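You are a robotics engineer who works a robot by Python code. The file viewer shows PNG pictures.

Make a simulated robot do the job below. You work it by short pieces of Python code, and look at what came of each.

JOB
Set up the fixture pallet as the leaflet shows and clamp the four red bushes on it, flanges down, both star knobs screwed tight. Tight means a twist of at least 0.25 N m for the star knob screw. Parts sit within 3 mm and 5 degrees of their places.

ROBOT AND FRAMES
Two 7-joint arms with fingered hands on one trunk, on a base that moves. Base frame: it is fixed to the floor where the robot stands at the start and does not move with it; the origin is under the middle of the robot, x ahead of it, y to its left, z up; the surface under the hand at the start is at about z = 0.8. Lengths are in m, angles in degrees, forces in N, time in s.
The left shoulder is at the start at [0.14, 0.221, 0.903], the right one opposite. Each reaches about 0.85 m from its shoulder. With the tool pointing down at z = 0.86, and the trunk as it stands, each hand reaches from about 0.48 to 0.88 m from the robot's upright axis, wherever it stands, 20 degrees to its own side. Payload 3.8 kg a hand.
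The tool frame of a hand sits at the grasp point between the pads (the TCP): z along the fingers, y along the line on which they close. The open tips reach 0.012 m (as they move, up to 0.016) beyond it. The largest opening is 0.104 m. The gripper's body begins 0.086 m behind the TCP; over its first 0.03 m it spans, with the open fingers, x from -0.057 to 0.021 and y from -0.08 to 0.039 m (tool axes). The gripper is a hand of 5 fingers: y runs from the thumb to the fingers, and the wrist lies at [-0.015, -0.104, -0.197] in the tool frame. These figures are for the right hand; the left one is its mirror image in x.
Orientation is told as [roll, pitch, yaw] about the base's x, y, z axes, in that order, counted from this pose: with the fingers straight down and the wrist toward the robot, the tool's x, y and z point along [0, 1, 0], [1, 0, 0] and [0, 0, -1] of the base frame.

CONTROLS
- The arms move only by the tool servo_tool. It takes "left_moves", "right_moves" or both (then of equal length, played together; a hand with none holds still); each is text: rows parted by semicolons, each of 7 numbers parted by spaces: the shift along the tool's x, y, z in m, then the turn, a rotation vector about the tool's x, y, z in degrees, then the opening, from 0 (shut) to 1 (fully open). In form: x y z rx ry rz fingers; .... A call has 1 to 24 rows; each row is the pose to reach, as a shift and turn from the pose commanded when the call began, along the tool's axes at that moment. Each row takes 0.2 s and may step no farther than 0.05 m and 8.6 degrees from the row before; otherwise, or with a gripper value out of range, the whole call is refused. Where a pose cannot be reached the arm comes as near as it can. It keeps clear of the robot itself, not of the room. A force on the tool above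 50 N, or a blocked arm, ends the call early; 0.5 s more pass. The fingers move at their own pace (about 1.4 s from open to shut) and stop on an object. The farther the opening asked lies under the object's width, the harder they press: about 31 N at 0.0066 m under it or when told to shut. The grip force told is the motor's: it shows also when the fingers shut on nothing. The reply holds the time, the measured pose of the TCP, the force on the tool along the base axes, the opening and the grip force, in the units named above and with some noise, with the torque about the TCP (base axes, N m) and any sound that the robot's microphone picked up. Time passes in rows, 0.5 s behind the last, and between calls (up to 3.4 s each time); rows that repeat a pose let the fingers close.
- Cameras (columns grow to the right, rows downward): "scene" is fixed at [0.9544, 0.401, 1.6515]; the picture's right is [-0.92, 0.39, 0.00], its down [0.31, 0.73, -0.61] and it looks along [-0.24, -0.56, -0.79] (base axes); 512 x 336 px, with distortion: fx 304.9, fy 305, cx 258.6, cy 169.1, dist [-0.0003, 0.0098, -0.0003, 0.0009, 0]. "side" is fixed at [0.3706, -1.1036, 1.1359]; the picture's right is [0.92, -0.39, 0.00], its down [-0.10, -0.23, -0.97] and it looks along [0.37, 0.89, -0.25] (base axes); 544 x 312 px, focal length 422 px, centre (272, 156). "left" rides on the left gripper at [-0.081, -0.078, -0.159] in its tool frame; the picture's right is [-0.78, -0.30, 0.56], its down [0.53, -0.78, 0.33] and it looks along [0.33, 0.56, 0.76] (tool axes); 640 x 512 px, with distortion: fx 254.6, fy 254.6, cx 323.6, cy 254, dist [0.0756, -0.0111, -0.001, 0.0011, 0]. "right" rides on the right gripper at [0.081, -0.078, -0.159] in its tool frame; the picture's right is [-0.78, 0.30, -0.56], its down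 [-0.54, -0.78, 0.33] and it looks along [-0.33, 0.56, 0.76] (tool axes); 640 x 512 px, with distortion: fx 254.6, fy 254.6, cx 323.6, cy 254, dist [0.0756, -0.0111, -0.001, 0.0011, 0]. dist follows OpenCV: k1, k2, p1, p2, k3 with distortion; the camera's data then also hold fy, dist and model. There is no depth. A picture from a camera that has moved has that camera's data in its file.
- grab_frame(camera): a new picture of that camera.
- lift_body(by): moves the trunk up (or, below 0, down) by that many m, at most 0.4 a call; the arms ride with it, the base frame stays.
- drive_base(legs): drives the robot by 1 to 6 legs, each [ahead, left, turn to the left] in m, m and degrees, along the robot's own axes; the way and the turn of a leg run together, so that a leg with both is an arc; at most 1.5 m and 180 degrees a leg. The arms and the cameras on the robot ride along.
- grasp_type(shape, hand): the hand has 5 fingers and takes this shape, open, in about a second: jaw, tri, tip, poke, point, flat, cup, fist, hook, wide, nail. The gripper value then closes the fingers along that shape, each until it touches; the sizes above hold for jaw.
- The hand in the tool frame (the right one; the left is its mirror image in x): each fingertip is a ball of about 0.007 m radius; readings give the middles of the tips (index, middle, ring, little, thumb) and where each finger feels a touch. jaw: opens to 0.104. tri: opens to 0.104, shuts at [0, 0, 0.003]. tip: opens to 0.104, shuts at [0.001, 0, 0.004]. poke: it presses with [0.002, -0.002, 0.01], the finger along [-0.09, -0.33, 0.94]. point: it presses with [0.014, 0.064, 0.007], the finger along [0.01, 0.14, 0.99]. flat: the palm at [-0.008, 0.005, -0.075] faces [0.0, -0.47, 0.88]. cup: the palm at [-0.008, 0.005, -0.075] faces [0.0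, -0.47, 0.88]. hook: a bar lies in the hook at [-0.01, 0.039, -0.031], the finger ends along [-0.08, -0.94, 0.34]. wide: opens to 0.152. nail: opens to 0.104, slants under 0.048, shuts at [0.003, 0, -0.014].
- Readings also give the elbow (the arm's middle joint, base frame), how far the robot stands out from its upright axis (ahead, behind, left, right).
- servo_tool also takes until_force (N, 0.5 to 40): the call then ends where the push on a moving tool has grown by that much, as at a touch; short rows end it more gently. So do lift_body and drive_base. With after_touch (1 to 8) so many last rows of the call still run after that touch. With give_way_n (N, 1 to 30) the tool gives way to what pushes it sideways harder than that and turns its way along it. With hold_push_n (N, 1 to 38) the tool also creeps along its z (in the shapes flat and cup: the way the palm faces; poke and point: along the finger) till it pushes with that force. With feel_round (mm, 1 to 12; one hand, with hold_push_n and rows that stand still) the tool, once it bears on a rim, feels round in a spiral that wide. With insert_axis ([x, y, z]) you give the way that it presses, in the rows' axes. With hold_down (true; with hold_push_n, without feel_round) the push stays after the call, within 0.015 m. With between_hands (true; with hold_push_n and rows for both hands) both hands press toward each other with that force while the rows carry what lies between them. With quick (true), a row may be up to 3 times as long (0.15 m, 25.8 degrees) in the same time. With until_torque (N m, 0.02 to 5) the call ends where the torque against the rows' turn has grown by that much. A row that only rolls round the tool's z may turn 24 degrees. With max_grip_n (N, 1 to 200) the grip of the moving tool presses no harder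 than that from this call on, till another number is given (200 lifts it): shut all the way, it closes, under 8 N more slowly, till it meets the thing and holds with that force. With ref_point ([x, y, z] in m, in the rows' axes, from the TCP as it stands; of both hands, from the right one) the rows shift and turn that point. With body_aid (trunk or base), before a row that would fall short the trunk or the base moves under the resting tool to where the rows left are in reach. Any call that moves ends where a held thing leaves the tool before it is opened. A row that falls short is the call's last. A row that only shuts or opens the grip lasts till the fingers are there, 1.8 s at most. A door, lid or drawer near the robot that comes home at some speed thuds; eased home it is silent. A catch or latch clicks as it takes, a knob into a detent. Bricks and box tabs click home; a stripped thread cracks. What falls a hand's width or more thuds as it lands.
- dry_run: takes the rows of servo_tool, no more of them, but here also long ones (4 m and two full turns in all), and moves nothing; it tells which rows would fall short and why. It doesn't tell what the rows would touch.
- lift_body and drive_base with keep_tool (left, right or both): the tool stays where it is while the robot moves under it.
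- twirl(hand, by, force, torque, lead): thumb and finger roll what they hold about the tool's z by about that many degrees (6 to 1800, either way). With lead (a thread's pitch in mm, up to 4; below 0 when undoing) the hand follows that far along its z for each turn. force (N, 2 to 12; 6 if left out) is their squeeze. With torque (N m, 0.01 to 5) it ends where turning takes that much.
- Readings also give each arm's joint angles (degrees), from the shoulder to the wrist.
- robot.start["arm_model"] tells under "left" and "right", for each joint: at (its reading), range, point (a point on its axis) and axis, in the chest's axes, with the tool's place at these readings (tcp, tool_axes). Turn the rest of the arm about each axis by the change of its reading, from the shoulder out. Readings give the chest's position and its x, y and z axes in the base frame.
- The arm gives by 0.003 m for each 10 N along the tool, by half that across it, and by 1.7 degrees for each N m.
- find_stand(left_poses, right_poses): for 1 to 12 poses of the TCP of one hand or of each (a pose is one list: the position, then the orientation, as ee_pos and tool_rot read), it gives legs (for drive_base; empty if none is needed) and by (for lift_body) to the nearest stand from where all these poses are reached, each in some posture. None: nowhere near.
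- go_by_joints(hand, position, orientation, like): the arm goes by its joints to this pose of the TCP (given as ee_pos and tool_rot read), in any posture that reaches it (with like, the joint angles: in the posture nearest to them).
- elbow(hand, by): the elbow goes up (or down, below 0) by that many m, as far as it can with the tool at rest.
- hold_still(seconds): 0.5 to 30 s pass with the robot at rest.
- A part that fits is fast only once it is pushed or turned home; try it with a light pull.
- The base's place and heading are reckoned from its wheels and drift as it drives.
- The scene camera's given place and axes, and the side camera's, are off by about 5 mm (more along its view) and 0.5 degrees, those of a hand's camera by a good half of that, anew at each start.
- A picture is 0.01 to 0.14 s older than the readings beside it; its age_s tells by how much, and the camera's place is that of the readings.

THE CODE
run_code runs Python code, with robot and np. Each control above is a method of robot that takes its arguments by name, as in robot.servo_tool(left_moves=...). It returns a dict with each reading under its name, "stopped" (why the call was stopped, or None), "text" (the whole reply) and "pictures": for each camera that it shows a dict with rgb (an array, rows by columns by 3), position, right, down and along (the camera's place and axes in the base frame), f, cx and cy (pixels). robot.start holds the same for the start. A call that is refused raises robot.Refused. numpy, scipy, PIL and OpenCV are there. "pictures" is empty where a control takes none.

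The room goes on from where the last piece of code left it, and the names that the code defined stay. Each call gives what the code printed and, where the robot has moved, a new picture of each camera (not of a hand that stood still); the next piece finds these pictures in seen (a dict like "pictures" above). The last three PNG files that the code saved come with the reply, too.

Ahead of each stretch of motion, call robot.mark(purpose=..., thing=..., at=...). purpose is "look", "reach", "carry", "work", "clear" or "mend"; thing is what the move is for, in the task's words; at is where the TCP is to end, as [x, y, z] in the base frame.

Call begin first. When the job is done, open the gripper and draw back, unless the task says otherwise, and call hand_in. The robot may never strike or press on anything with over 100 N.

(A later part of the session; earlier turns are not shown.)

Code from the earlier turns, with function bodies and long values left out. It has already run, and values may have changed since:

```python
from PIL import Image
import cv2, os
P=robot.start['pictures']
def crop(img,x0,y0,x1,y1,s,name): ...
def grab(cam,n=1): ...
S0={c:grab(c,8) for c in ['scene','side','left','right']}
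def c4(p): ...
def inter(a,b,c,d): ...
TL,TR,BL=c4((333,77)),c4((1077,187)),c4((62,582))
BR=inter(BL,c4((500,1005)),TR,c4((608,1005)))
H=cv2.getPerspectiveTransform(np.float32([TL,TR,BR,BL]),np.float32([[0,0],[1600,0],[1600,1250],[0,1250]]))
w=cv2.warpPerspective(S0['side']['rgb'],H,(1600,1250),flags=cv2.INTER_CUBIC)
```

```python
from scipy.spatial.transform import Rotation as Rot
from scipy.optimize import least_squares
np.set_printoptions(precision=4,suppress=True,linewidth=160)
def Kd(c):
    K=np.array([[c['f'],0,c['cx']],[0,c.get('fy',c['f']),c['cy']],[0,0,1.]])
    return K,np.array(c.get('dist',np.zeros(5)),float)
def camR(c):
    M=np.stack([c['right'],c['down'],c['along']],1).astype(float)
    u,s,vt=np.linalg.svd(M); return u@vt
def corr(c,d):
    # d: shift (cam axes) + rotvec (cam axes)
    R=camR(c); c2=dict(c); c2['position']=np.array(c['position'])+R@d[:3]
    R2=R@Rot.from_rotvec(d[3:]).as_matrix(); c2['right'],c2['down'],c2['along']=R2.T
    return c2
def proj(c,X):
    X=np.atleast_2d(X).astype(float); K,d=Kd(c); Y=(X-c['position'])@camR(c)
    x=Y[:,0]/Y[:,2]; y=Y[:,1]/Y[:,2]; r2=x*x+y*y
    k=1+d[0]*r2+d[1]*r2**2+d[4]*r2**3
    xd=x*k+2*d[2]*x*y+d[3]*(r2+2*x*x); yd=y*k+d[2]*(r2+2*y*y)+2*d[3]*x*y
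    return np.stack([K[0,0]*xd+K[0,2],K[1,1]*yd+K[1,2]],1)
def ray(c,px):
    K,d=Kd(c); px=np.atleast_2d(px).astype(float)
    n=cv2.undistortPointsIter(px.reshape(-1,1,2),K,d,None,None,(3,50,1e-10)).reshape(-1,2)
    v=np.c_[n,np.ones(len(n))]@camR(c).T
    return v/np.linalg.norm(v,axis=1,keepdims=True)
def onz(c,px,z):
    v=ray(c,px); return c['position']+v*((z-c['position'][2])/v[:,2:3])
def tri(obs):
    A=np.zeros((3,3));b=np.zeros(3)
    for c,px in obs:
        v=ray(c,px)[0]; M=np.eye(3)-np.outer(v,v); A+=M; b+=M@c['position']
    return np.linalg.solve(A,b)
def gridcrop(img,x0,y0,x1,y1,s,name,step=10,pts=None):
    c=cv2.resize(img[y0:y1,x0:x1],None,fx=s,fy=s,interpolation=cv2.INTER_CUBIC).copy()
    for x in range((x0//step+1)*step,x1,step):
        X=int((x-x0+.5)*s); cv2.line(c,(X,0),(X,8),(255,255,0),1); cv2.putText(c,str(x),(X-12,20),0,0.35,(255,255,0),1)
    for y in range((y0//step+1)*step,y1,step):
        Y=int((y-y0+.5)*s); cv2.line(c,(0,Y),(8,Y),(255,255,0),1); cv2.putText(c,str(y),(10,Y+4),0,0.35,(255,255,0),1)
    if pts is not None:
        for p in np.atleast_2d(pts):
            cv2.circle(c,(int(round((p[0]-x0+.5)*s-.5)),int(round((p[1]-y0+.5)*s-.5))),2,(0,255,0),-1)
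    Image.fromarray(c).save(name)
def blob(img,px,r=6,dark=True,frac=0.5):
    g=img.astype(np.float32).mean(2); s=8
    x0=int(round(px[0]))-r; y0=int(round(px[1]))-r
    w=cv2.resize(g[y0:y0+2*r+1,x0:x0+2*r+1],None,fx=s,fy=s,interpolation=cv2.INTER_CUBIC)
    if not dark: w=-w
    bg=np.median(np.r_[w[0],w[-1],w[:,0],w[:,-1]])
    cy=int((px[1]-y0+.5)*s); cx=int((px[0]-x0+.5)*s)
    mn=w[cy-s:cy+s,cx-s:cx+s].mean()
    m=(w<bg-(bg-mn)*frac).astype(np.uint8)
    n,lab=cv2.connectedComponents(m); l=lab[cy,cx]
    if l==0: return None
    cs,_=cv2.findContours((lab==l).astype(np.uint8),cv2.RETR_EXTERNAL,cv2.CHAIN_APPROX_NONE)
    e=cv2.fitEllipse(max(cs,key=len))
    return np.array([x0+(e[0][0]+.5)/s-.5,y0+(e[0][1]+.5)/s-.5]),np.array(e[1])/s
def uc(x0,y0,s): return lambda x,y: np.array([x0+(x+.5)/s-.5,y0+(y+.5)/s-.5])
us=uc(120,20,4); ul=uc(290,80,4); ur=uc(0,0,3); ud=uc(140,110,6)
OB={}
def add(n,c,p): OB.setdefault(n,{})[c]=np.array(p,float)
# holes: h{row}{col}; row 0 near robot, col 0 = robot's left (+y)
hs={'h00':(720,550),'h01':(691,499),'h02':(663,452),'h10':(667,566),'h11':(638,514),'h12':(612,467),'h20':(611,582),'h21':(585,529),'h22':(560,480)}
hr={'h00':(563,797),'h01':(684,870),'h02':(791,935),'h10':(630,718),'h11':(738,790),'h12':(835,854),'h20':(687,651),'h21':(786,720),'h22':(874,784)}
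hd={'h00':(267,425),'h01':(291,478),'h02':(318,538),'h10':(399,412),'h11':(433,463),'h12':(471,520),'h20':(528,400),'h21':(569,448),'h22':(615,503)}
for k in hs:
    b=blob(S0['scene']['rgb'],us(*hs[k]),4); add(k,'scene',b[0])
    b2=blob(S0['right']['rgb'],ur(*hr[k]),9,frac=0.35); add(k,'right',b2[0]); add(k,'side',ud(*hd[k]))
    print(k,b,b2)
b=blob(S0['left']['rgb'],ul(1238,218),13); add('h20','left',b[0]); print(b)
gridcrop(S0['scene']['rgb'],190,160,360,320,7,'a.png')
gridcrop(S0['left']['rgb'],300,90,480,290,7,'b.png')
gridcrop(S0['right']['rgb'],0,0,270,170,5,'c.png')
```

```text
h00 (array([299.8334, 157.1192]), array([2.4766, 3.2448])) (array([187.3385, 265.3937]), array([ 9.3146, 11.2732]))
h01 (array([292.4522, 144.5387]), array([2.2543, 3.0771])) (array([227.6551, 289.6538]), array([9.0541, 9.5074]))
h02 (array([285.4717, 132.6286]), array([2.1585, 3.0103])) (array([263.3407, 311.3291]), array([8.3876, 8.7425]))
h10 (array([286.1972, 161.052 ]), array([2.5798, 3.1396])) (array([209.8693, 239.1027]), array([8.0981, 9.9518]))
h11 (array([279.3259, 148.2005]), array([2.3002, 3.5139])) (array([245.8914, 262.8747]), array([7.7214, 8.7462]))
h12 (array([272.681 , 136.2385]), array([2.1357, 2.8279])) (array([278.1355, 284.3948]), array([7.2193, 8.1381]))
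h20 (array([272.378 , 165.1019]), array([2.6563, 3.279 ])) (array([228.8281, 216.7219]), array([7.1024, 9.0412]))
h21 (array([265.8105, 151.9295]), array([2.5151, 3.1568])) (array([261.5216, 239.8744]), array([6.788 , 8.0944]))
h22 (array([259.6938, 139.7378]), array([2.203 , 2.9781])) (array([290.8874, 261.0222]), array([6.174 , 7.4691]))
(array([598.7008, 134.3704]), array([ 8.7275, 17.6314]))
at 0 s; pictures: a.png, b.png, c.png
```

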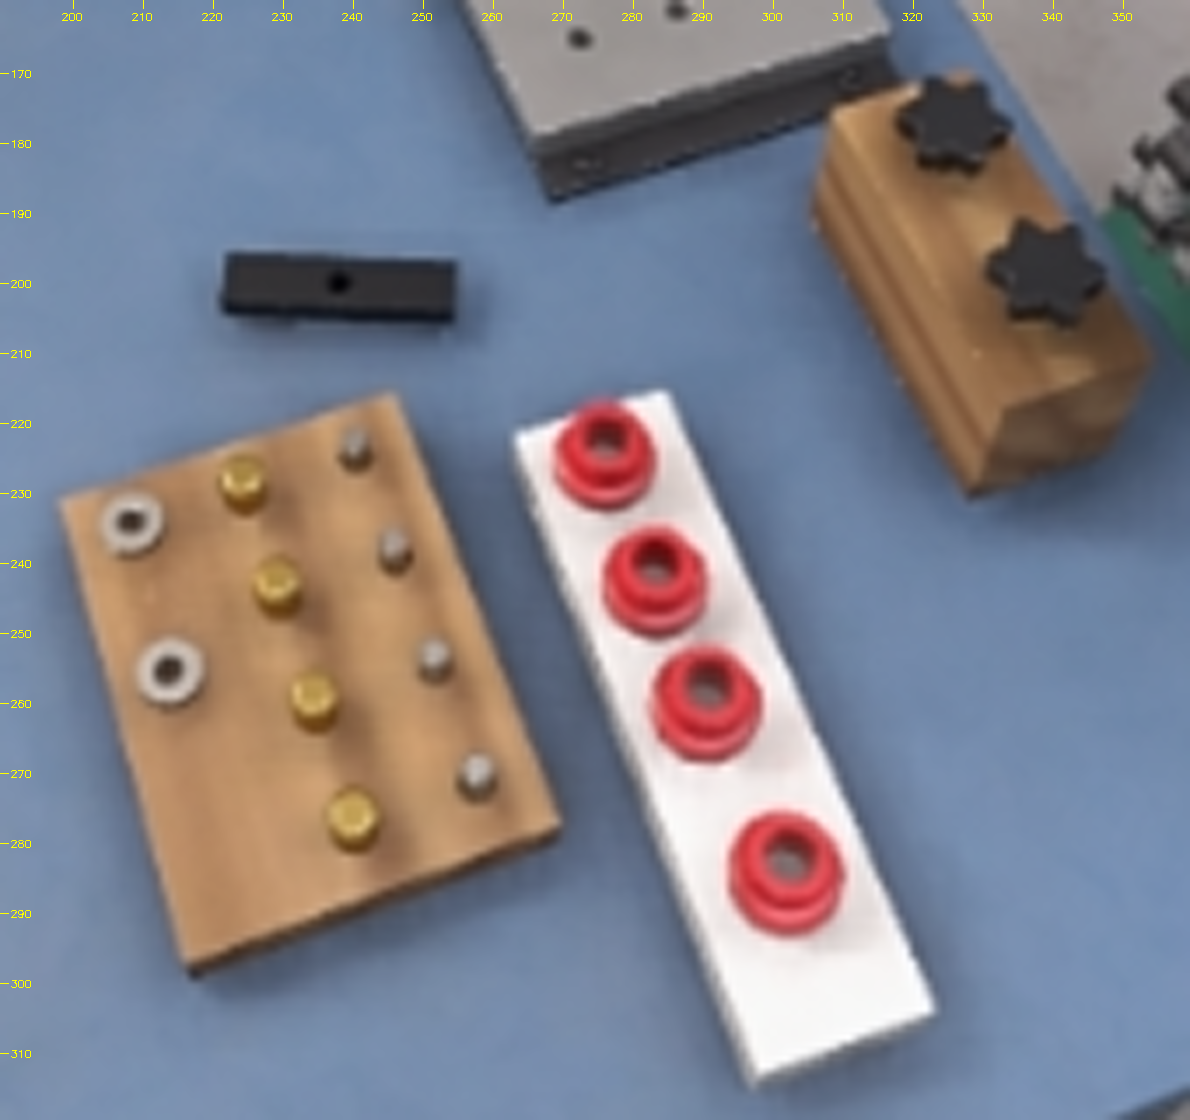

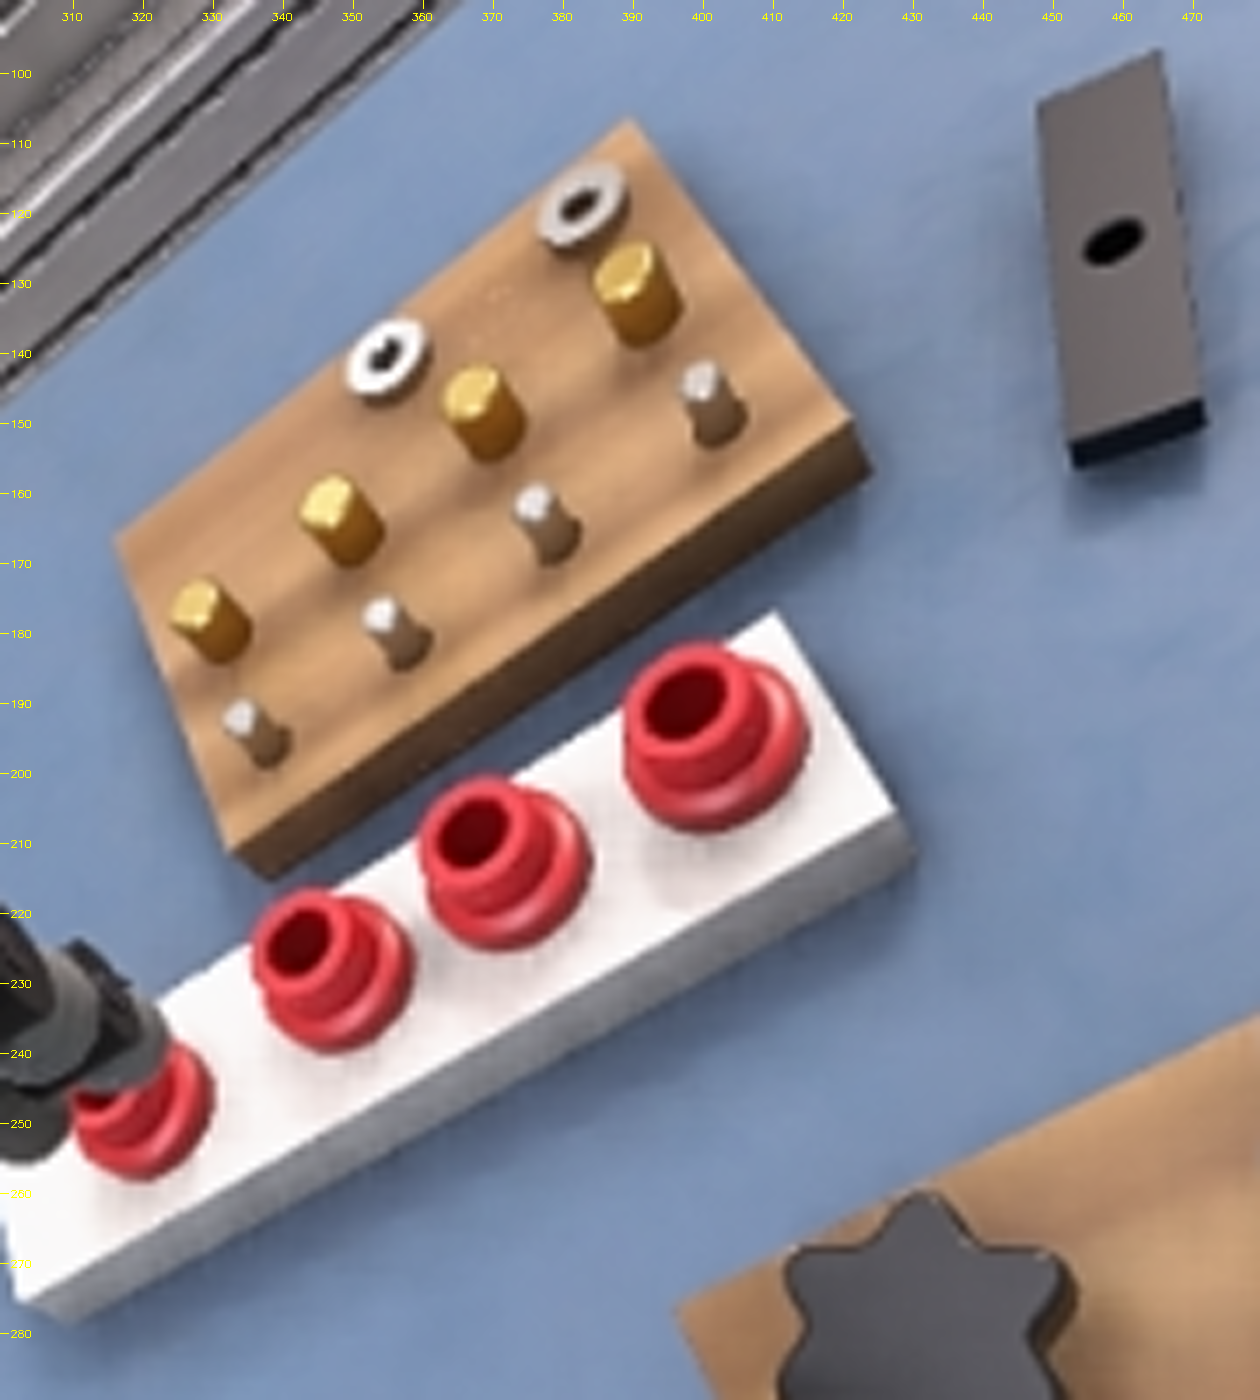

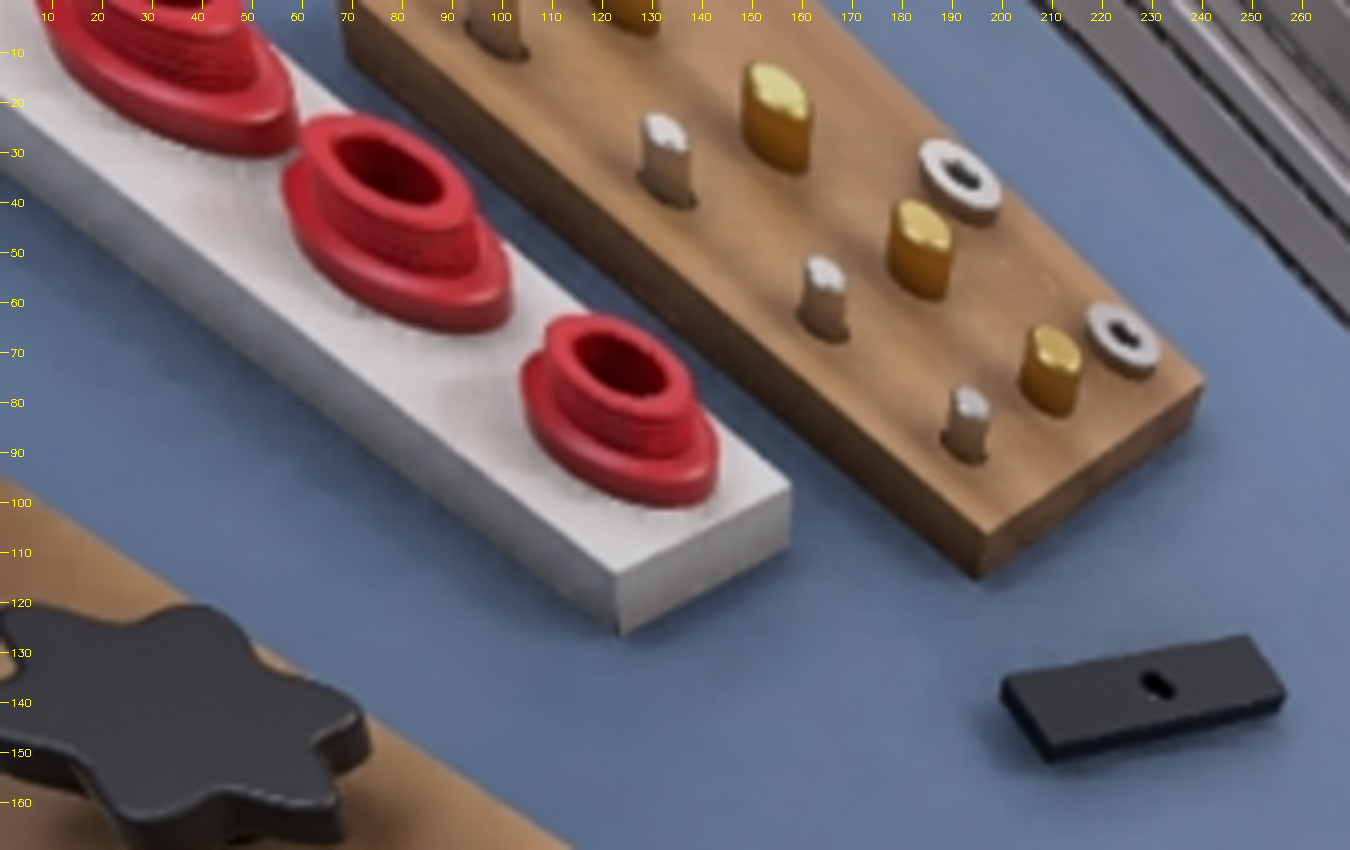

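```python
us2=uc(190,160,7); ul2=uc(300,90,7); ur2=uc(0,0,5)
def A(n,scene=None,left=None,right=None,side=None):
    if scene is not None: add(n,'scene',scene)
    if left is not None: add(n,'left',left)
    if right is not None: add(n,'right',right)
    if side is not None: add(n,'side',side)
A('d0',us2(355,440),ul2(702,380),ur2(970,403),ud(795,230))
A('d1',us2(394,545),ul2(534,502),ur2(824,272),ud(762,208))
A('d2',us2(435,654),ul2(380,614),ur2(664,130),ud(731,187))
A('d3',us2(478,770),ul2(241,717),None,ud(703,166))
A('p0',us2(241,479),ul2(627,270),ur2(1053,347),ud(892,219))
A('p1',us2(276,582),ul2(473,392),ur2(921,226),ud(856,197))
A('p2',us2(313,696),ul2(326,501),ur2(777,90),ud(823,177))
A('p3',us2(352,813),ul2(197,604),None,ud(791,157))
A('w0',us2(131,521),ul2(581,204),ur2(1123,335),ud(983,237))
A('w1',us2(169,670),ul2(386,358),ur2(961,174),ud(936,205))
A('b0',us2(605,436),ul2(685,702),ur2(619,364),ud(580,200))
A('b1',us2(655,565),ul2(472,833),ur2(387,170),ud(551,175))
A('b2',us2(708,686),ul2(300,941),None,ud(527,152))
A('b3',us2(789,854),None,None,ud(497,129))
A('barA',us2(339,283),ul2(1114,242),ur2(1158,685))
A('barA_c0',us2(458,262),ul2(1201,397),ur2(1048,748))
A('barA_c1',us2(226,253),ul2(1161,49),ur2(1285,692))
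A('barA_c2',None,ul2(1037,104),ur2(1249,634))
A('barA_c3',None,ul2(1069,441),ur2(1003,677))
A('tray_c0',us2(396,392),ul2(852,417),ur2(988,531),ud(768,284))
A('tray_c1',us2(59,499),ul2(631,117),ur2(1204,382))
A('tray_c2',us2(188,964),ul2(114,541),None,ud(897,173))
A('tray_c3',us2(560,820),ul2(229,851),None,ud(648,195))
A('wb_c0',us2(666,390),ul2(894,808),ur2(617,573),ud(516,277))
A('wb_c1',us2(514,434),ul2(777,610),ur2(790,484),ud(655,267))
A('wb_c2',us2(936,1010),ul2(17,1298),None,ud(419,159))
A('wb_c0b',None,ul2(917,855),ur2(621,636),ud(516,327))
A('tray_c0b',None,ul2(873,469),ur2(979,579))
A('pal_c0',us(586,638),ul(957,247),ur(656,547),ud(606,359))
A('pal_c1',us(789,578),None,ur(385,812),ud(144,405))
A('pal_c2',us(681,407),None,ur(831,1057),ud(213,606))
A('pal_c3',us(498,457),None,ur(960,776),ud(774,538))
A('kb_c0',us2(832,110),ul(948,527),ur(346,513),ud(298,209))
A('kb_c1',None,ul(1152,735),ur(172,629),ud(134,221))
A('kb_c2',us2(1003,410),ul(427,791),None,None)
A('kb_c3',us2(1152,352),ul(518,977),None,ud(100,152))
A('k0',us2(954,122),ul(873,660),ur2(160,706),ud(199,133))
A('k1',us2(1045,270),ul(568,797),None,ud(178,101))
# rail A holes (near right)
for i,(s_,d_,r_) in enumerate([((632,341),(292,746),None),((621,323),(310,794),(1034,1155)),((609,303),(329,852),(1077,1181)),((598,284),(351,915),(1119,1207)),((588,267),(372,975),(1154,1228))]):
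    A(f'rA{i}',blob(S0['scene']['rgb'],us(*s_),3)[0],None,None if r_ is None else ur(*r_),ud(*d_))
A('barB',us(466,339),None,None,ud(912,811))
names=list(OB); cams=['scene','side','left','right']
X0=np.array([tri([(S0[c],p) for c,p in OB[n].items()]) for n in names])
def res(x):
    D=x[:24].reshape(4,6); X=x[24:].reshape(-1,3); r=[]
    C={c:corr(S0[c],D[i]) for i,c in enumerate(cams)}
    for n,Xn in zip(names,X):
        for c,p in OB[n].items(): r+=list((proj(C[c],Xn)[0]-p)/0.35)
    for i,c in enumerate(cams):
        k=1 if i<2 else 0.55
        r+=list(D[i,:3]/(0.004*k))+list(D[i,3:]/np.radians(0.4*k))
    hz=[X[names.index(f'h{i}{j}')][2] for i in range(3) for j in range(3)]+[X[names.index(f'pal_c{i}')][2] for i in range(4)]
    r+=list((np.array(hz)-np.mean(hz))/0.0002)
    for grp in (['d0','d1','d2','d3'],['p0','p1','p2','p3'],['b0','b1','b2','b3'],[f'tray_c{i}' for i in range(4)],[f'rA{i}' for i in range(5)],['wb_c0b','tray_c0b']):
        hz=np.array([X[names.index(g)][2] for g in grp]); r+=list((hz-hz.mean())/0.0003)
    return np.array(r)
sol=least_squares(res,np.r_[np.zeros(24),X0.ravel()],loss='soft_l1',x_scale=1e-3)
D=sol.x[:24].reshape(4,6); X=sol.x[24:].reshape(-1,3); W=dict(zip(names,X))
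print(D[:,:3],np.degrees(D[:,3:]))
CD=dict(zip(cams,D)); C0={c:corr(S0[c],CD[c]) for c in cams}
for n in names: print(n,W[n],{c:np.round(proj(C0[c],W[n])[0]-p,1).tolist() for c,p in OB[n].items()})
```

```text
[[ 0.001   0.0003 -0.0026]
 [ 0.0026 -0.001   0.0033]
 [-0.      0.0013 -0.0008]
 [ 0.0009  0.0007  0.0017]] [[ 0.0882  0.4615  0.5839]
 [-0.227  -0.0204 -0.0962]
 [-0.2517 -0.1503  0.0491]
 [-0.2363  0.2085  0.15  ]]
h00 [ 0.5461 -0.1679  0.8295] {'scene': [0.1, 0.1], 'right': [0.0, -0.0], 'side': [0.0, 0.2]}
h01 [ 0.542  -0.2315  0.8295] {'scene': [0.1, -0.0], 'right': [-0.0, -0.0], 'side': [0.0, 0.1]}
h02 [ 0.538  -0.2952  0.8295] {'scene': [0.2, 0.0], 'right': [-0.0, 0.0], 'side': [0.1, 0.0]}
h10 [ 0.5977 -0.1711  0.8296] {'scene': [0.1, 0.1], 'right': [-0.1, 0.1], 'side': [0.3, 0.1]}
h11 [ 0.5938 -0.2347  0.8295] {'scene': [0.0, 0.0], 'right': [-0.0, 0.0], 'side': [0.0, 0.0]}
h12 [ 0.59   -0.2984  0.8295] {'scene': [0.1, -0.1], 'right': [0.0, -0.1], 'side': [-0.1, 0.1]}
h20 [ 0.6496 -0.1744  0.8295] {'scene': [0.0, 0.0], 'right': [0.1, -0.0], 'side': [0.5, -0.1], 'left': [0.1, 0.2]}
h21 [ 0.6455 -0.2379  0.8295] {'scene': [0.1, 0.0], 'right': [-0.1, 0.1], 'side': [0.2, 0.1]}
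h22 [ 0.6416 -0.3015  0.8295] {'scene': [0.0, -0.1], 'right': [-0.1, -0.1], 'side': [0.0, 0.1]}
d0 [ 0.8335 -0.0075  0.8438] {'scene': [0.0, -0.1], 'left': [-0.2, 0.1], 'right': [0.0, 0.1], 'side': [0.0, -0.0]}
d1 [0.8368 0.0426 0.8438] {'scene': [-0.2, -0.2], 'left': [-0.2, 0.1], 'right': [-0.1, 0.2], 'side': [0.1, -0.2]}
d2 [0.8397 0.0923 0.8438] {'scene': [-0.2, -0.1], 'left': [0.0, -0.0], 'right': [-0.2, 0.1], 'side': [0.1, -0.1]}
d3 [0.8422 0.1419 0.8438] {'scene': [-0.0, -0.0], 'left': [-0.1, -0.1], 'side': [-0.1, 0.1]}
p0 [ 0.8838 -0.0096  0.8449] {'scene': [-0.0, -0.2], 'left': [-0.4, 0.3], 'right': [0.2, 0.1], 'side': [-0.0, 0.0]}
p1 [0.8862 0.0394 0.8449] {'scene': [0.0, -0.1], 'left': [-0.2, 0.0], 'right': [0.1, -0.0], 'side': [-0.1, 0.1]}
p2 [0.8899 0.0893 0.8449] {'scene': [-0.2, -0.2], 'left': [0.1, 0.1], 'right': [-0.0, -0.1], 'side': [-0.0, 0.0]}
p3 [0.8921 0.1384 0.8449] {'scene': [0.1, 0.0], 'left': [-0.1, -0.1], 'side': [-0.0, 0.2]}
w0 [ 0.9317 -0.0142  0.8333] {'scene': [0.0, 0.3], 'left': [0.2, -0.0], 'right': [-0.0, 0.0], 'side': [0.0, -0.3]}
w1 [0.9377 0.0532 0.8335] {'scene': [-0.0, 0.2], 'left': [-0.0, -0.4], 'right': [-0.1, 0.1], 'side': [-0.2, -0.0]}
b0 [0.7396 0.0401 0.8562] {'scene': [0.1, 0.3], 'left': [-0.0, -0.2], 'right': [0.1, 0.0], 'side': [-0.3, 0.1]}
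b1 [0.745  0.0983 0.8561] {'scene': [0.3, -0.2], 'left': [0.1, -0.1], 'right': [-0.0, -0.1], 'side': [0.2, 0.1]}
b2 [0.749  0.1514 0.8562] {'scene': [0.2, -0.1], 'left': [-0.1, 0.0], 'side': [0.4, 0.4]}
b3 [0.7516 0.2201 0.8562] {'scene': [0.0, 0.0], 'side': [0.0, 0.1]}
barA [ 0.8078 -0.0977  0.8188] {'scene': [-0.2, -0.1], 'left': [0.1, -0.0], 'right': [-0.1, -0.0]}
barA_c0 [ 0.7529 -0.0859  0.8183] {'scene': [0.0, 0.1], 'left': [0.2, 0.6], 'right': [0.4, -0.6]}
barA_c1 [ 0.8488 -0.1329  0.8194] {'scene': [0.2, -0.0], 'left': [-0.1, 0.1], 'right': [0.4, 0.0]}
barA_c2 [ 0.8627 -0.1093  0.8179] {'left': [-0.0, -0.1], 'right': [-0.1, 0.1]}
barA_c3 [ 0.7653 -0.0621  0.8187] {'left': [0.1, 0.2], 'right': [0.1, -0.1]}
tray_c0 [ 0.808  -0.031   0.8258] {'scene': [-0.6, 0.2], 'left': [-0.1, -0.2], 'right': [-0.1, 0.4], 'side': [-0.6, -0.2]}
tray_c1 [ 0.9558 -0.0399  0.8257] {'scene': [0.2, 0.2], 'left': [0.3, 0.1], 'right': [0.2, -0.3]}
tray_c2 [0.9664 0.1595 0.8258] {'scene': [0.1, -0.0], 'left': [-0.0, 0.0], 'side': [0.2, 0.1]}
tray_c3 [0.8188 0.1673 0.8257] {'scene': [0.0, 0.3], 'left': [0.2, -0.3], 'side': [-0.4, -0.3]}
wb_c0 [0.6997 0.0162 0.8282] {'scene': [-0.6, 0.1], 'left': [0.0, -0.1], 'right': [-0.1, 0.1], 'side': [-0.3, -0.1]}
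wb_c1 [0.7677 0.0102 0.8287] {'scene': [0.0, 0.1], 'left': [-0.1, 0.2], 'right': [0.2, 0.1], 'side': [-0.1, -0.4]}
wb_c2 [0.7232 0.2836 0.8292] {'scene': [-0.3, -0.1], 'left': [-0.1, 0.2], 'side': [-0.0, 0.1]}
wb_c0b [0.7001 0.0162 0.803 ] {'left': [0.3, -0.0], 'right': [-0.1, -0.3], 'side': [0.1, 0.1]}
tray_c0b [ 0.8091 -0.0311  0.8031] {'left': [-0.2, -0.1], 'right': [-0.1, 0.3]}
pal_c0 [ 0.6955 -0.1302  0.8295] {'scene': [-0.5, -0.1], 'left': [0.0, -0.1], 'right': [-0.2, -0.0], 'side': [-0.2, -0.2]}
pal_c1 [ 0.5069 -0.1182  0.8295] {'scene': [-0.1, -0.3], 'right': [0.0, -0.0], 'side': [-0.1, -0.5]}
pal_c2 [ 0.4936 -0.3418  0.8295] {'scene': [0.6, 0.0], 'right': [0.2, -0.2], 'side': [-0.2, 0.0]}
pal_c3 [ 0.6816 -0.3527  0.8295] {'scene': [0.3, -0.3], 'right': [-0.1, 0.1], 'side': [0.3, -0.3]}
kb_c0 [ 0.5857 -0.0522  0.8857] {'scene': [-0.2, 0.4], 'left': [0.2, -0.1], 'right': [-0.2, -0.2], 'side': [0.1, 0.2]}
kb_c1 [ 0.5171 -0.0484  0.8855] {'left': [-0.0, -0.8], 'right': [-0.2, 0.1], 'side': [-0.2, 0.4]}
kb_c2 [0.5936 0.1065 0.884 ] {'scene': [0.4, 0.2], 'left': [0.1, -0.2]}
kb_c3 [0.5264 0.1096 0.886 ] {'scene': [-0.1, 0.7], 'left': [0.2, 0.1], 'side': [0.2, -0.7]}
k0 [ 0.5519 -0.0106  0.9176] {'scene': [0.5, -1.0], 'left': [-0.4, 0.2], 'right': [0.3, 0.1], 'side': [-0.4, -1.4]}
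k1 [0.5582 0.0675 0.9137] {'scene': [-0.2, -0.4], 'left': [-0.0, 0.3], 'side': [0.5, -0.0]}
rA0 [ 0.4963 -0.4496  0.828 ] {'scene': [0.0, 0.2], 'side': [0.0, 0.1]}
rA1 [ 0.4945 -0.4801  0.8279] {'scene': [-0.1, 0.0], 'right': [0.1, -0.1], 'side': [-0.1, 0.0]}
rA2 [ 0.4922 -0.514   0.8278] {'scene': [-0.0, 0.0], 'right': [0.0, 0.0], 'side': [0.0, -0.1]}
rA3 [ 0.4899 -0.5481  0.8279] {'scene': [-0.0, -0.1], 'right': [-0.0, 0.0], 'side': [-0.0, -0.0]}
rA4 [ 0.488  -0.5776  0.8279] {'scene': [-0.1, 0.1], 'right': [-0.1, 0.1], 'side': [0.1, -0.0]}
barB [ 0.6476 -0.5328  0.8178] {'scene': [-0.3, -0.0], 'side': [-0.1, 0.0]}
at 0 s; pictures: none, as the robot has not moved
```

```python
def ortho(c,img,z,xr,yr,res):
    xs=np.arange(xr[1],xr[0],-res); ys=np.arange(yr[1],yr[0],-res)
    Xg,Yg=np.meshgrid(xs,ys,indexing='ij'); Pw=np.stack([Xg.ravel(),Yg.ravel(),np.full(Xg.size,z)],1)
    uv=proj(c,Pw).astype(np.float32); bad=((Pw-c['position'])@np.array(c['along']))<=0.02; uv[bad]=-10
    return cv2.remap(img,uv[:,0].reshape(Xg.shape),uv[:,1].reshape(Xg.shape),cv2.INTER_CUBIC),xs,ys
def orthog(c,img,z,xr,yr,res,name,step=0.1,pts=None):
    o,xs,ys=ortho(c,img,z,xr,yr,res); o=o.copy()
    for x in np.arange(np.ceil(xr[0]/step)*step,xr[1],step):
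        r=int(round((xr[1]-x)/res)); cv2.line(o,(0,r),(12,r),(255,255,0),1); cv2.putText(o,f'{x:.3f}',(14,r+4),0,0.4,(255,255,0),1)
    for y in np.arange(np.ceil(yr[0]/step)*step,yr[1],step):
        r=int(round((yr[1]-y)/res)); cv2.line(o,(r,0),(r,12),(255,255,0),1); cv2.putText(o,f'{y:.3f}',(r-18,24),0,0.4,(255,255,0),1)
    if pts is not None:
        for p in np.atleast_2d(pts): cv2.drawMarker(o,(int(round((yr[1]-p[1])/res)),int(round((xr[1]-p[0])/res))),(0,255,0),0,8,1)
    if name: Image.fromarray(o).save(name)
    return o
orthog(C0['scene'],S0['scene']['rgb'],0.803,(0.2,1.4),(-1.0,0.5),0.001,'a.png')
Cs=C0['scene'];Cd=C0['side'];Cr=C0['right'];Cl=C0['left']
for i,p in enumerate([(130,387),(135,407),(140,431),(144,456),(149,477)]):
    b=blob(S0['scene']['rgb'],us(*p),3)[0]; W[f'rB{i}']=onz(Cs,b,0.828)[0]; print('rB',i,W[f'rB{i}'])
print('rB corners',[onz(Cs,us(*p),0.828)[0] for p in [(100,381),(159,371),(184,479),(120,494)]])
ub=uc(310,120,4)
print('leaf TL',tri([(Cs,us(254,300)),(Cd,TL),(Cr,ub(505,14))]))
print('leaf TR',tri([(Cs,us(166,33)),(Cd,TR),(Cr,ub(1030,595))]))
print('leaf BL',tri([(Cs,us(463,488)),(Cd,BL),(Cr,ub(32,505))]))
print('leaf BR',onz(Cd,BR,0.806))
print('leaf foot',onz(Cs,us(265,541),0.803),onz(Cs,us(189,270),0.803))
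print('table',[onz(Cs,us(*p),0.803)[0] for p in [(35,279),(570,165),(1167,1093),(188,1262)]])
print('barB',[onz(Cd,ud(*p),0.818)[0] for p in [(829,732),(920,728),(1005,908),(897,916)]])
print('railA',[onz(Cd,ud(*p),0.828)[0] for p in [(183,740),(383,712),(505,985),(256,1026)]])
```

```text
rB 0 [ 0.9793 -0.5856  0.828 ]
rB 1 [ 0.981 -0.556  0.828]
rB 2 [ 0.9836 -0.5222  0.828 ]
rB 3 [ 0.9864 -0.4883  0.828 ]
rB 4 [ 0.9878 -0.4586  0.828 ]
rB corners [array([ 1.0047, -0.6074,  0.828 ]), array([ 0.948 , -0.5986,  0.828 ]), array([ 0.9589, -0.4432,  0.828 ]), array([ 1.0169, -0.4481,  0.828 ])]
leaf TL [ 0.8668 -0.3572  1.0662]
leaf TR [ 0.8414 -0.7751  1.0665]
leaf BL [ 0.7208 -0.3475  0.8079]
leaf BR [[ 0.6991 -0.7631  0.806 ]]
leaf foot [[ 0.909  -0.3628  0.803 ]] [[ 0.8813 -0.7797  0.803 ]]
table [array([ 1.0404, -0.8319,  0.803 ]), array([ 0.4119, -0.7947,  0.803 ]), array([0.4849, 0.3504, 0.803 ]), array([1.1091, 0.188 , 0.803 ])]
barB [array([ 0.6467, -0.4787,  0.818 ]), array([ 0.6723, -0.4864,  0.818 ]), array([ 0.6466, -0.5903,  0.818 ]), array([ 0.6197, -0.5834,  0.818 ])]
railA [array([ 0.469 , -0.4337,  0.828 ]), array([ 0.5251, -0.437 ,  0.828 ]), array([ 0.5151, -0.5939,  0.828 ]), array([ 0.4588, -0.5893,  0.828 ])]
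at 0 s; pictures: a.png
```

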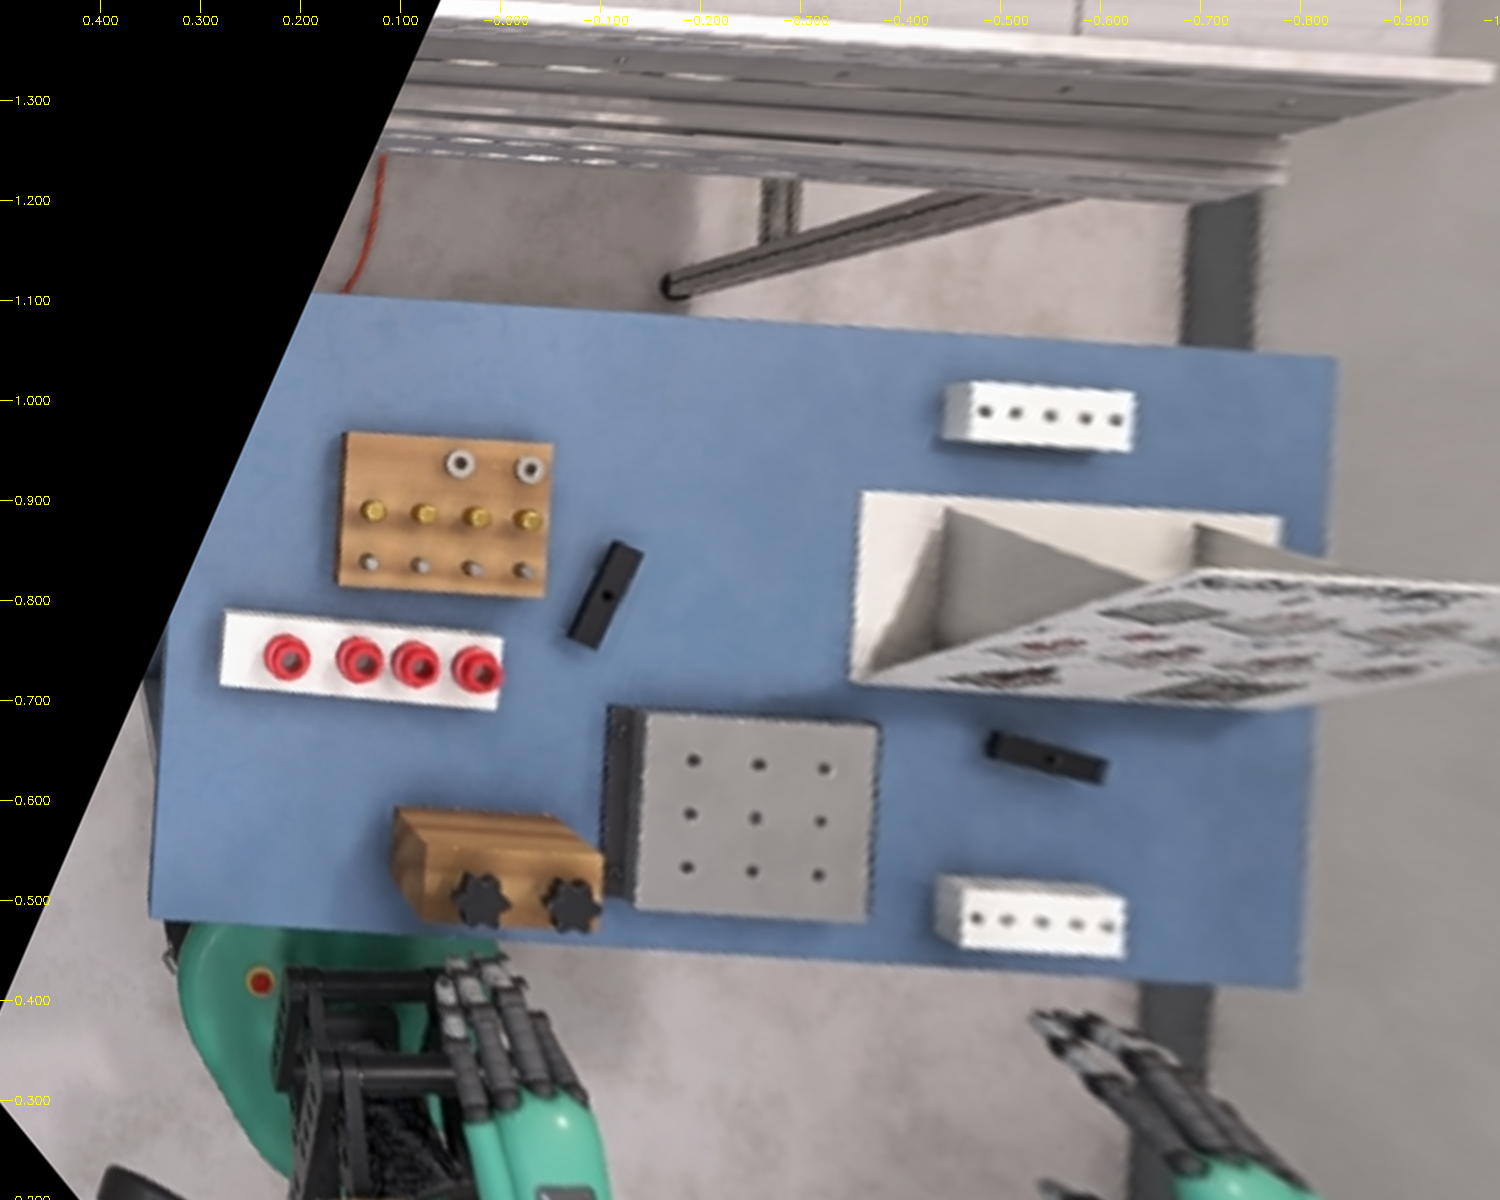

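```python
AM=robot.start['arm_model']
R0=np.array([[0,1,0],[1,0,0],[0,0,-1.]]).T
def rpy2R(r): return Rot.from_euler('xyz',r,degrees=True).as_matrix()@R0
def R2rpy(R): return Rot.from_matrix(R@R0.T).as_euler('xyz',degrees=True)
def fk(h,q,cp,cR):
    m=AM[h]; R=np.eye(3); t=np.zeros(3); pts=[]; axs=[]
    for i in range(7):
        p=np.array(m['point'][i]); a=np.array(m['axis'][i]); a=a/np.linalg.norm(a)
        pts.append(cp+cR@(R@p+t)); axs.append(cR@R@a)
        Ri=Rot.from_rotvec(a*np.radians(q[i]-m['at'][i])).as_matrix()
        t=t+R@(p-Ri@p); R=R@Ri
    return cp+cR@(R@np.array(m['tcp'])+t), cR@R@np.array(m['tool_axes']).T, np.array(pts), np.array(axs)
st=robot.start; cp0=np.array(st['chest position']); cR0=np.array(st['chest axes']).T
for h in ['left','right']:
    p,R,pts,axs=fk(h,st[h+'_joint angles'],cp0,cR0); print(p,R2rpy(R)); print(pts); print((pts[5:]-p)@R, axs[5:]@R)
def ik(h,P,Rt,q0,cp,cR,wq=1e-4,margin=0):
    rg=np.array(AM[h]['range']); lo=rg[:,0]+margin; hi=rg[:,1]-margin; q=np.clip(np.array(q0,float),lo,hi)
    def f(q):
        p,R,_,_=fk(h,q,cp,cR); return np.r_[p-P,0.2*Rot.from_matrix(R@Rt.T).as_rotvec(),wq*np.radians(q-q0)]
    def J(q):
        p,R,pts,axs=fk(h,q,cp,cR); return np.vstack([np.cross(axs,p-pts).T,0.2*axs.T,wq*np.eye(7)])*np.pi/180
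    s=least_squares(f,np.clip(q,lo+1e-3,hi-1e-3),J,bounds=(lo,hi),max_nfev=60)
    return s.x,np.linalg.norm(s.fun[:6])
# draw the skeleton
for cn in ['scene','side']:
    im=cv2.resize(S0[cn]['rgb'],None,fx=3,fy=3,interpolation=cv2.INTER_CUBIC)
    for h in ['left','right']:
        p,R,pts,axs=fk(h,st[h+'_joint angles'],cp0,cR0)
        uv=proj(C0[cn],np.vstack([pts,p]))*3+1
        for a,b in zip(uv[:-1],uv[1:]): cv2.line(im,tuple(a.astype(int)),tuple(b.astype(int)),(255,255,0),1); cv2.circle(im,tuple(b.astype(int)),3,(255,0,0),-1)
    Image.fromarray(im).save(f'sk_{cn}.png')
print('base front',onz(Cl,(530,490),0.1),onz(Cr,(80,470),0.1),onz(Cr,(30,440),0.2))
for nm,l,r in [('dowel L',[[0.835,0,0.84,0,0,0],[0.842,0.14,0.84,0,0,0],[0.55,-0.17,0.85,0,0,0],[0.54,-0.295,0.85,0,0,-30]],None),
   ('dowel R',None,[[0.835,0,0.84,0,0,0],[0.842,0.14,0.84,0,0,20],[0.55,-0.17,0.85,0,0,0],[0.54,-0.295,0.85,0,0,0]]),
   ('washer L',[[0.93,0,0.83,0,0,0]],None),('railB R',None,[[0.984,-0.5,0.82,-50,0,0]]),('railB L',[[0.984,-0.5,0.82,-50,0,0]],None)]:
    kw={}
    if l: kw['left_poses']=l
    if r: kw['right_poses']=r
    try: print(nm,robot.find_stand(**kw))
    except Exception as e: print(nm,e)
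```

```text
[0.5311 0.1306 1.06  ] [-0.0165  0.0471  0.0622]
[[0.139  0.1527 0.9038]
 [0.139  0.2217 0.9038]
 [0.2017 0.2737 0.9362]
 [0.3545 0.3745 1.032 ]
 [0.3924 0.3119 1.1127]
 [0.4268 0.1456 1.2574]
 [0.4598 0.1456 1.2134]]
[[ 0.015  -0.1045 -0.1973]
 [ 0.015  -0.0714 -0.1533]] [[-0.5664 -0.6582  0.496 ]
 [ 0.     -0.6018 -0.7986]]
[ 0.4895 -0.2636  1.0602] [-0.0416  0.0051 -0.005 ]
[[ 0.139  -0.1515  0.9038]
 [ 0.139  -0.2205  0.9038]
 [ 0.178  -0.2957  0.9261]
 [ 0.2799 -0.4583  1.0024]
 [ 0.3239 -0.4158  1.0926]
 [ 0.385  -0.2785  1.2575]
 [ 0.4181 -0.2785  1.2135]]
[[-0.015  -0.1045 -0.1973]
 [-0.015  -0.0714 -0.1533]] [[ 0.7337 -0.5426  0.4089]
 [-0.      0.6018  0.7986]]
base front [[0.1936 0.2127 0.1   ]] [[ 0.1781 -0.2351  0.1   ]] [[ 0.2314 -0.1022  0.2   ]]
dowel L {'stopped': None, 'text': 'legs: [[0.15, 0.0, 0.0]]\nby: 0.0', 'legs': [[0.15, 0.0, 0.0]], 'by': 0.0, 'pictures': {}}
dowel R {'stopped': None, 'text': 'legs: [[0.15, 0.225, 0.0]]\nby: 0.0', 'legs': [[0.15, 0.225, 0.0]], 'by': 0.0, 'pictures': {}}
washer L {'stopped': None, 'text': 'legs: [[0.225, -0.075, 0.0]]\nby: 0.0', 'legs': [[0.225, -0.075, 0.0]], 'by': 0.0, 'pictures': {}}
railB R {'stopped': None, 'text': 'legs: [[0.3, -0.075, 0.0]]\nby: 0.1', 'legs': [[0.3, -0.075, 0.0]], 'by': 0.1, 'pictures': {}}
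railB L {'stopped': None, 'text': 'legs: [[0.375, -0.3, 0.0]]\nby: 0.1', 'legs': [[0.375, -0.3, 0.0]], 'by': 0.1, 'pictures': {}}
at 0 s; pictures: scene, side, sk_scene.png, sk_side.png
```

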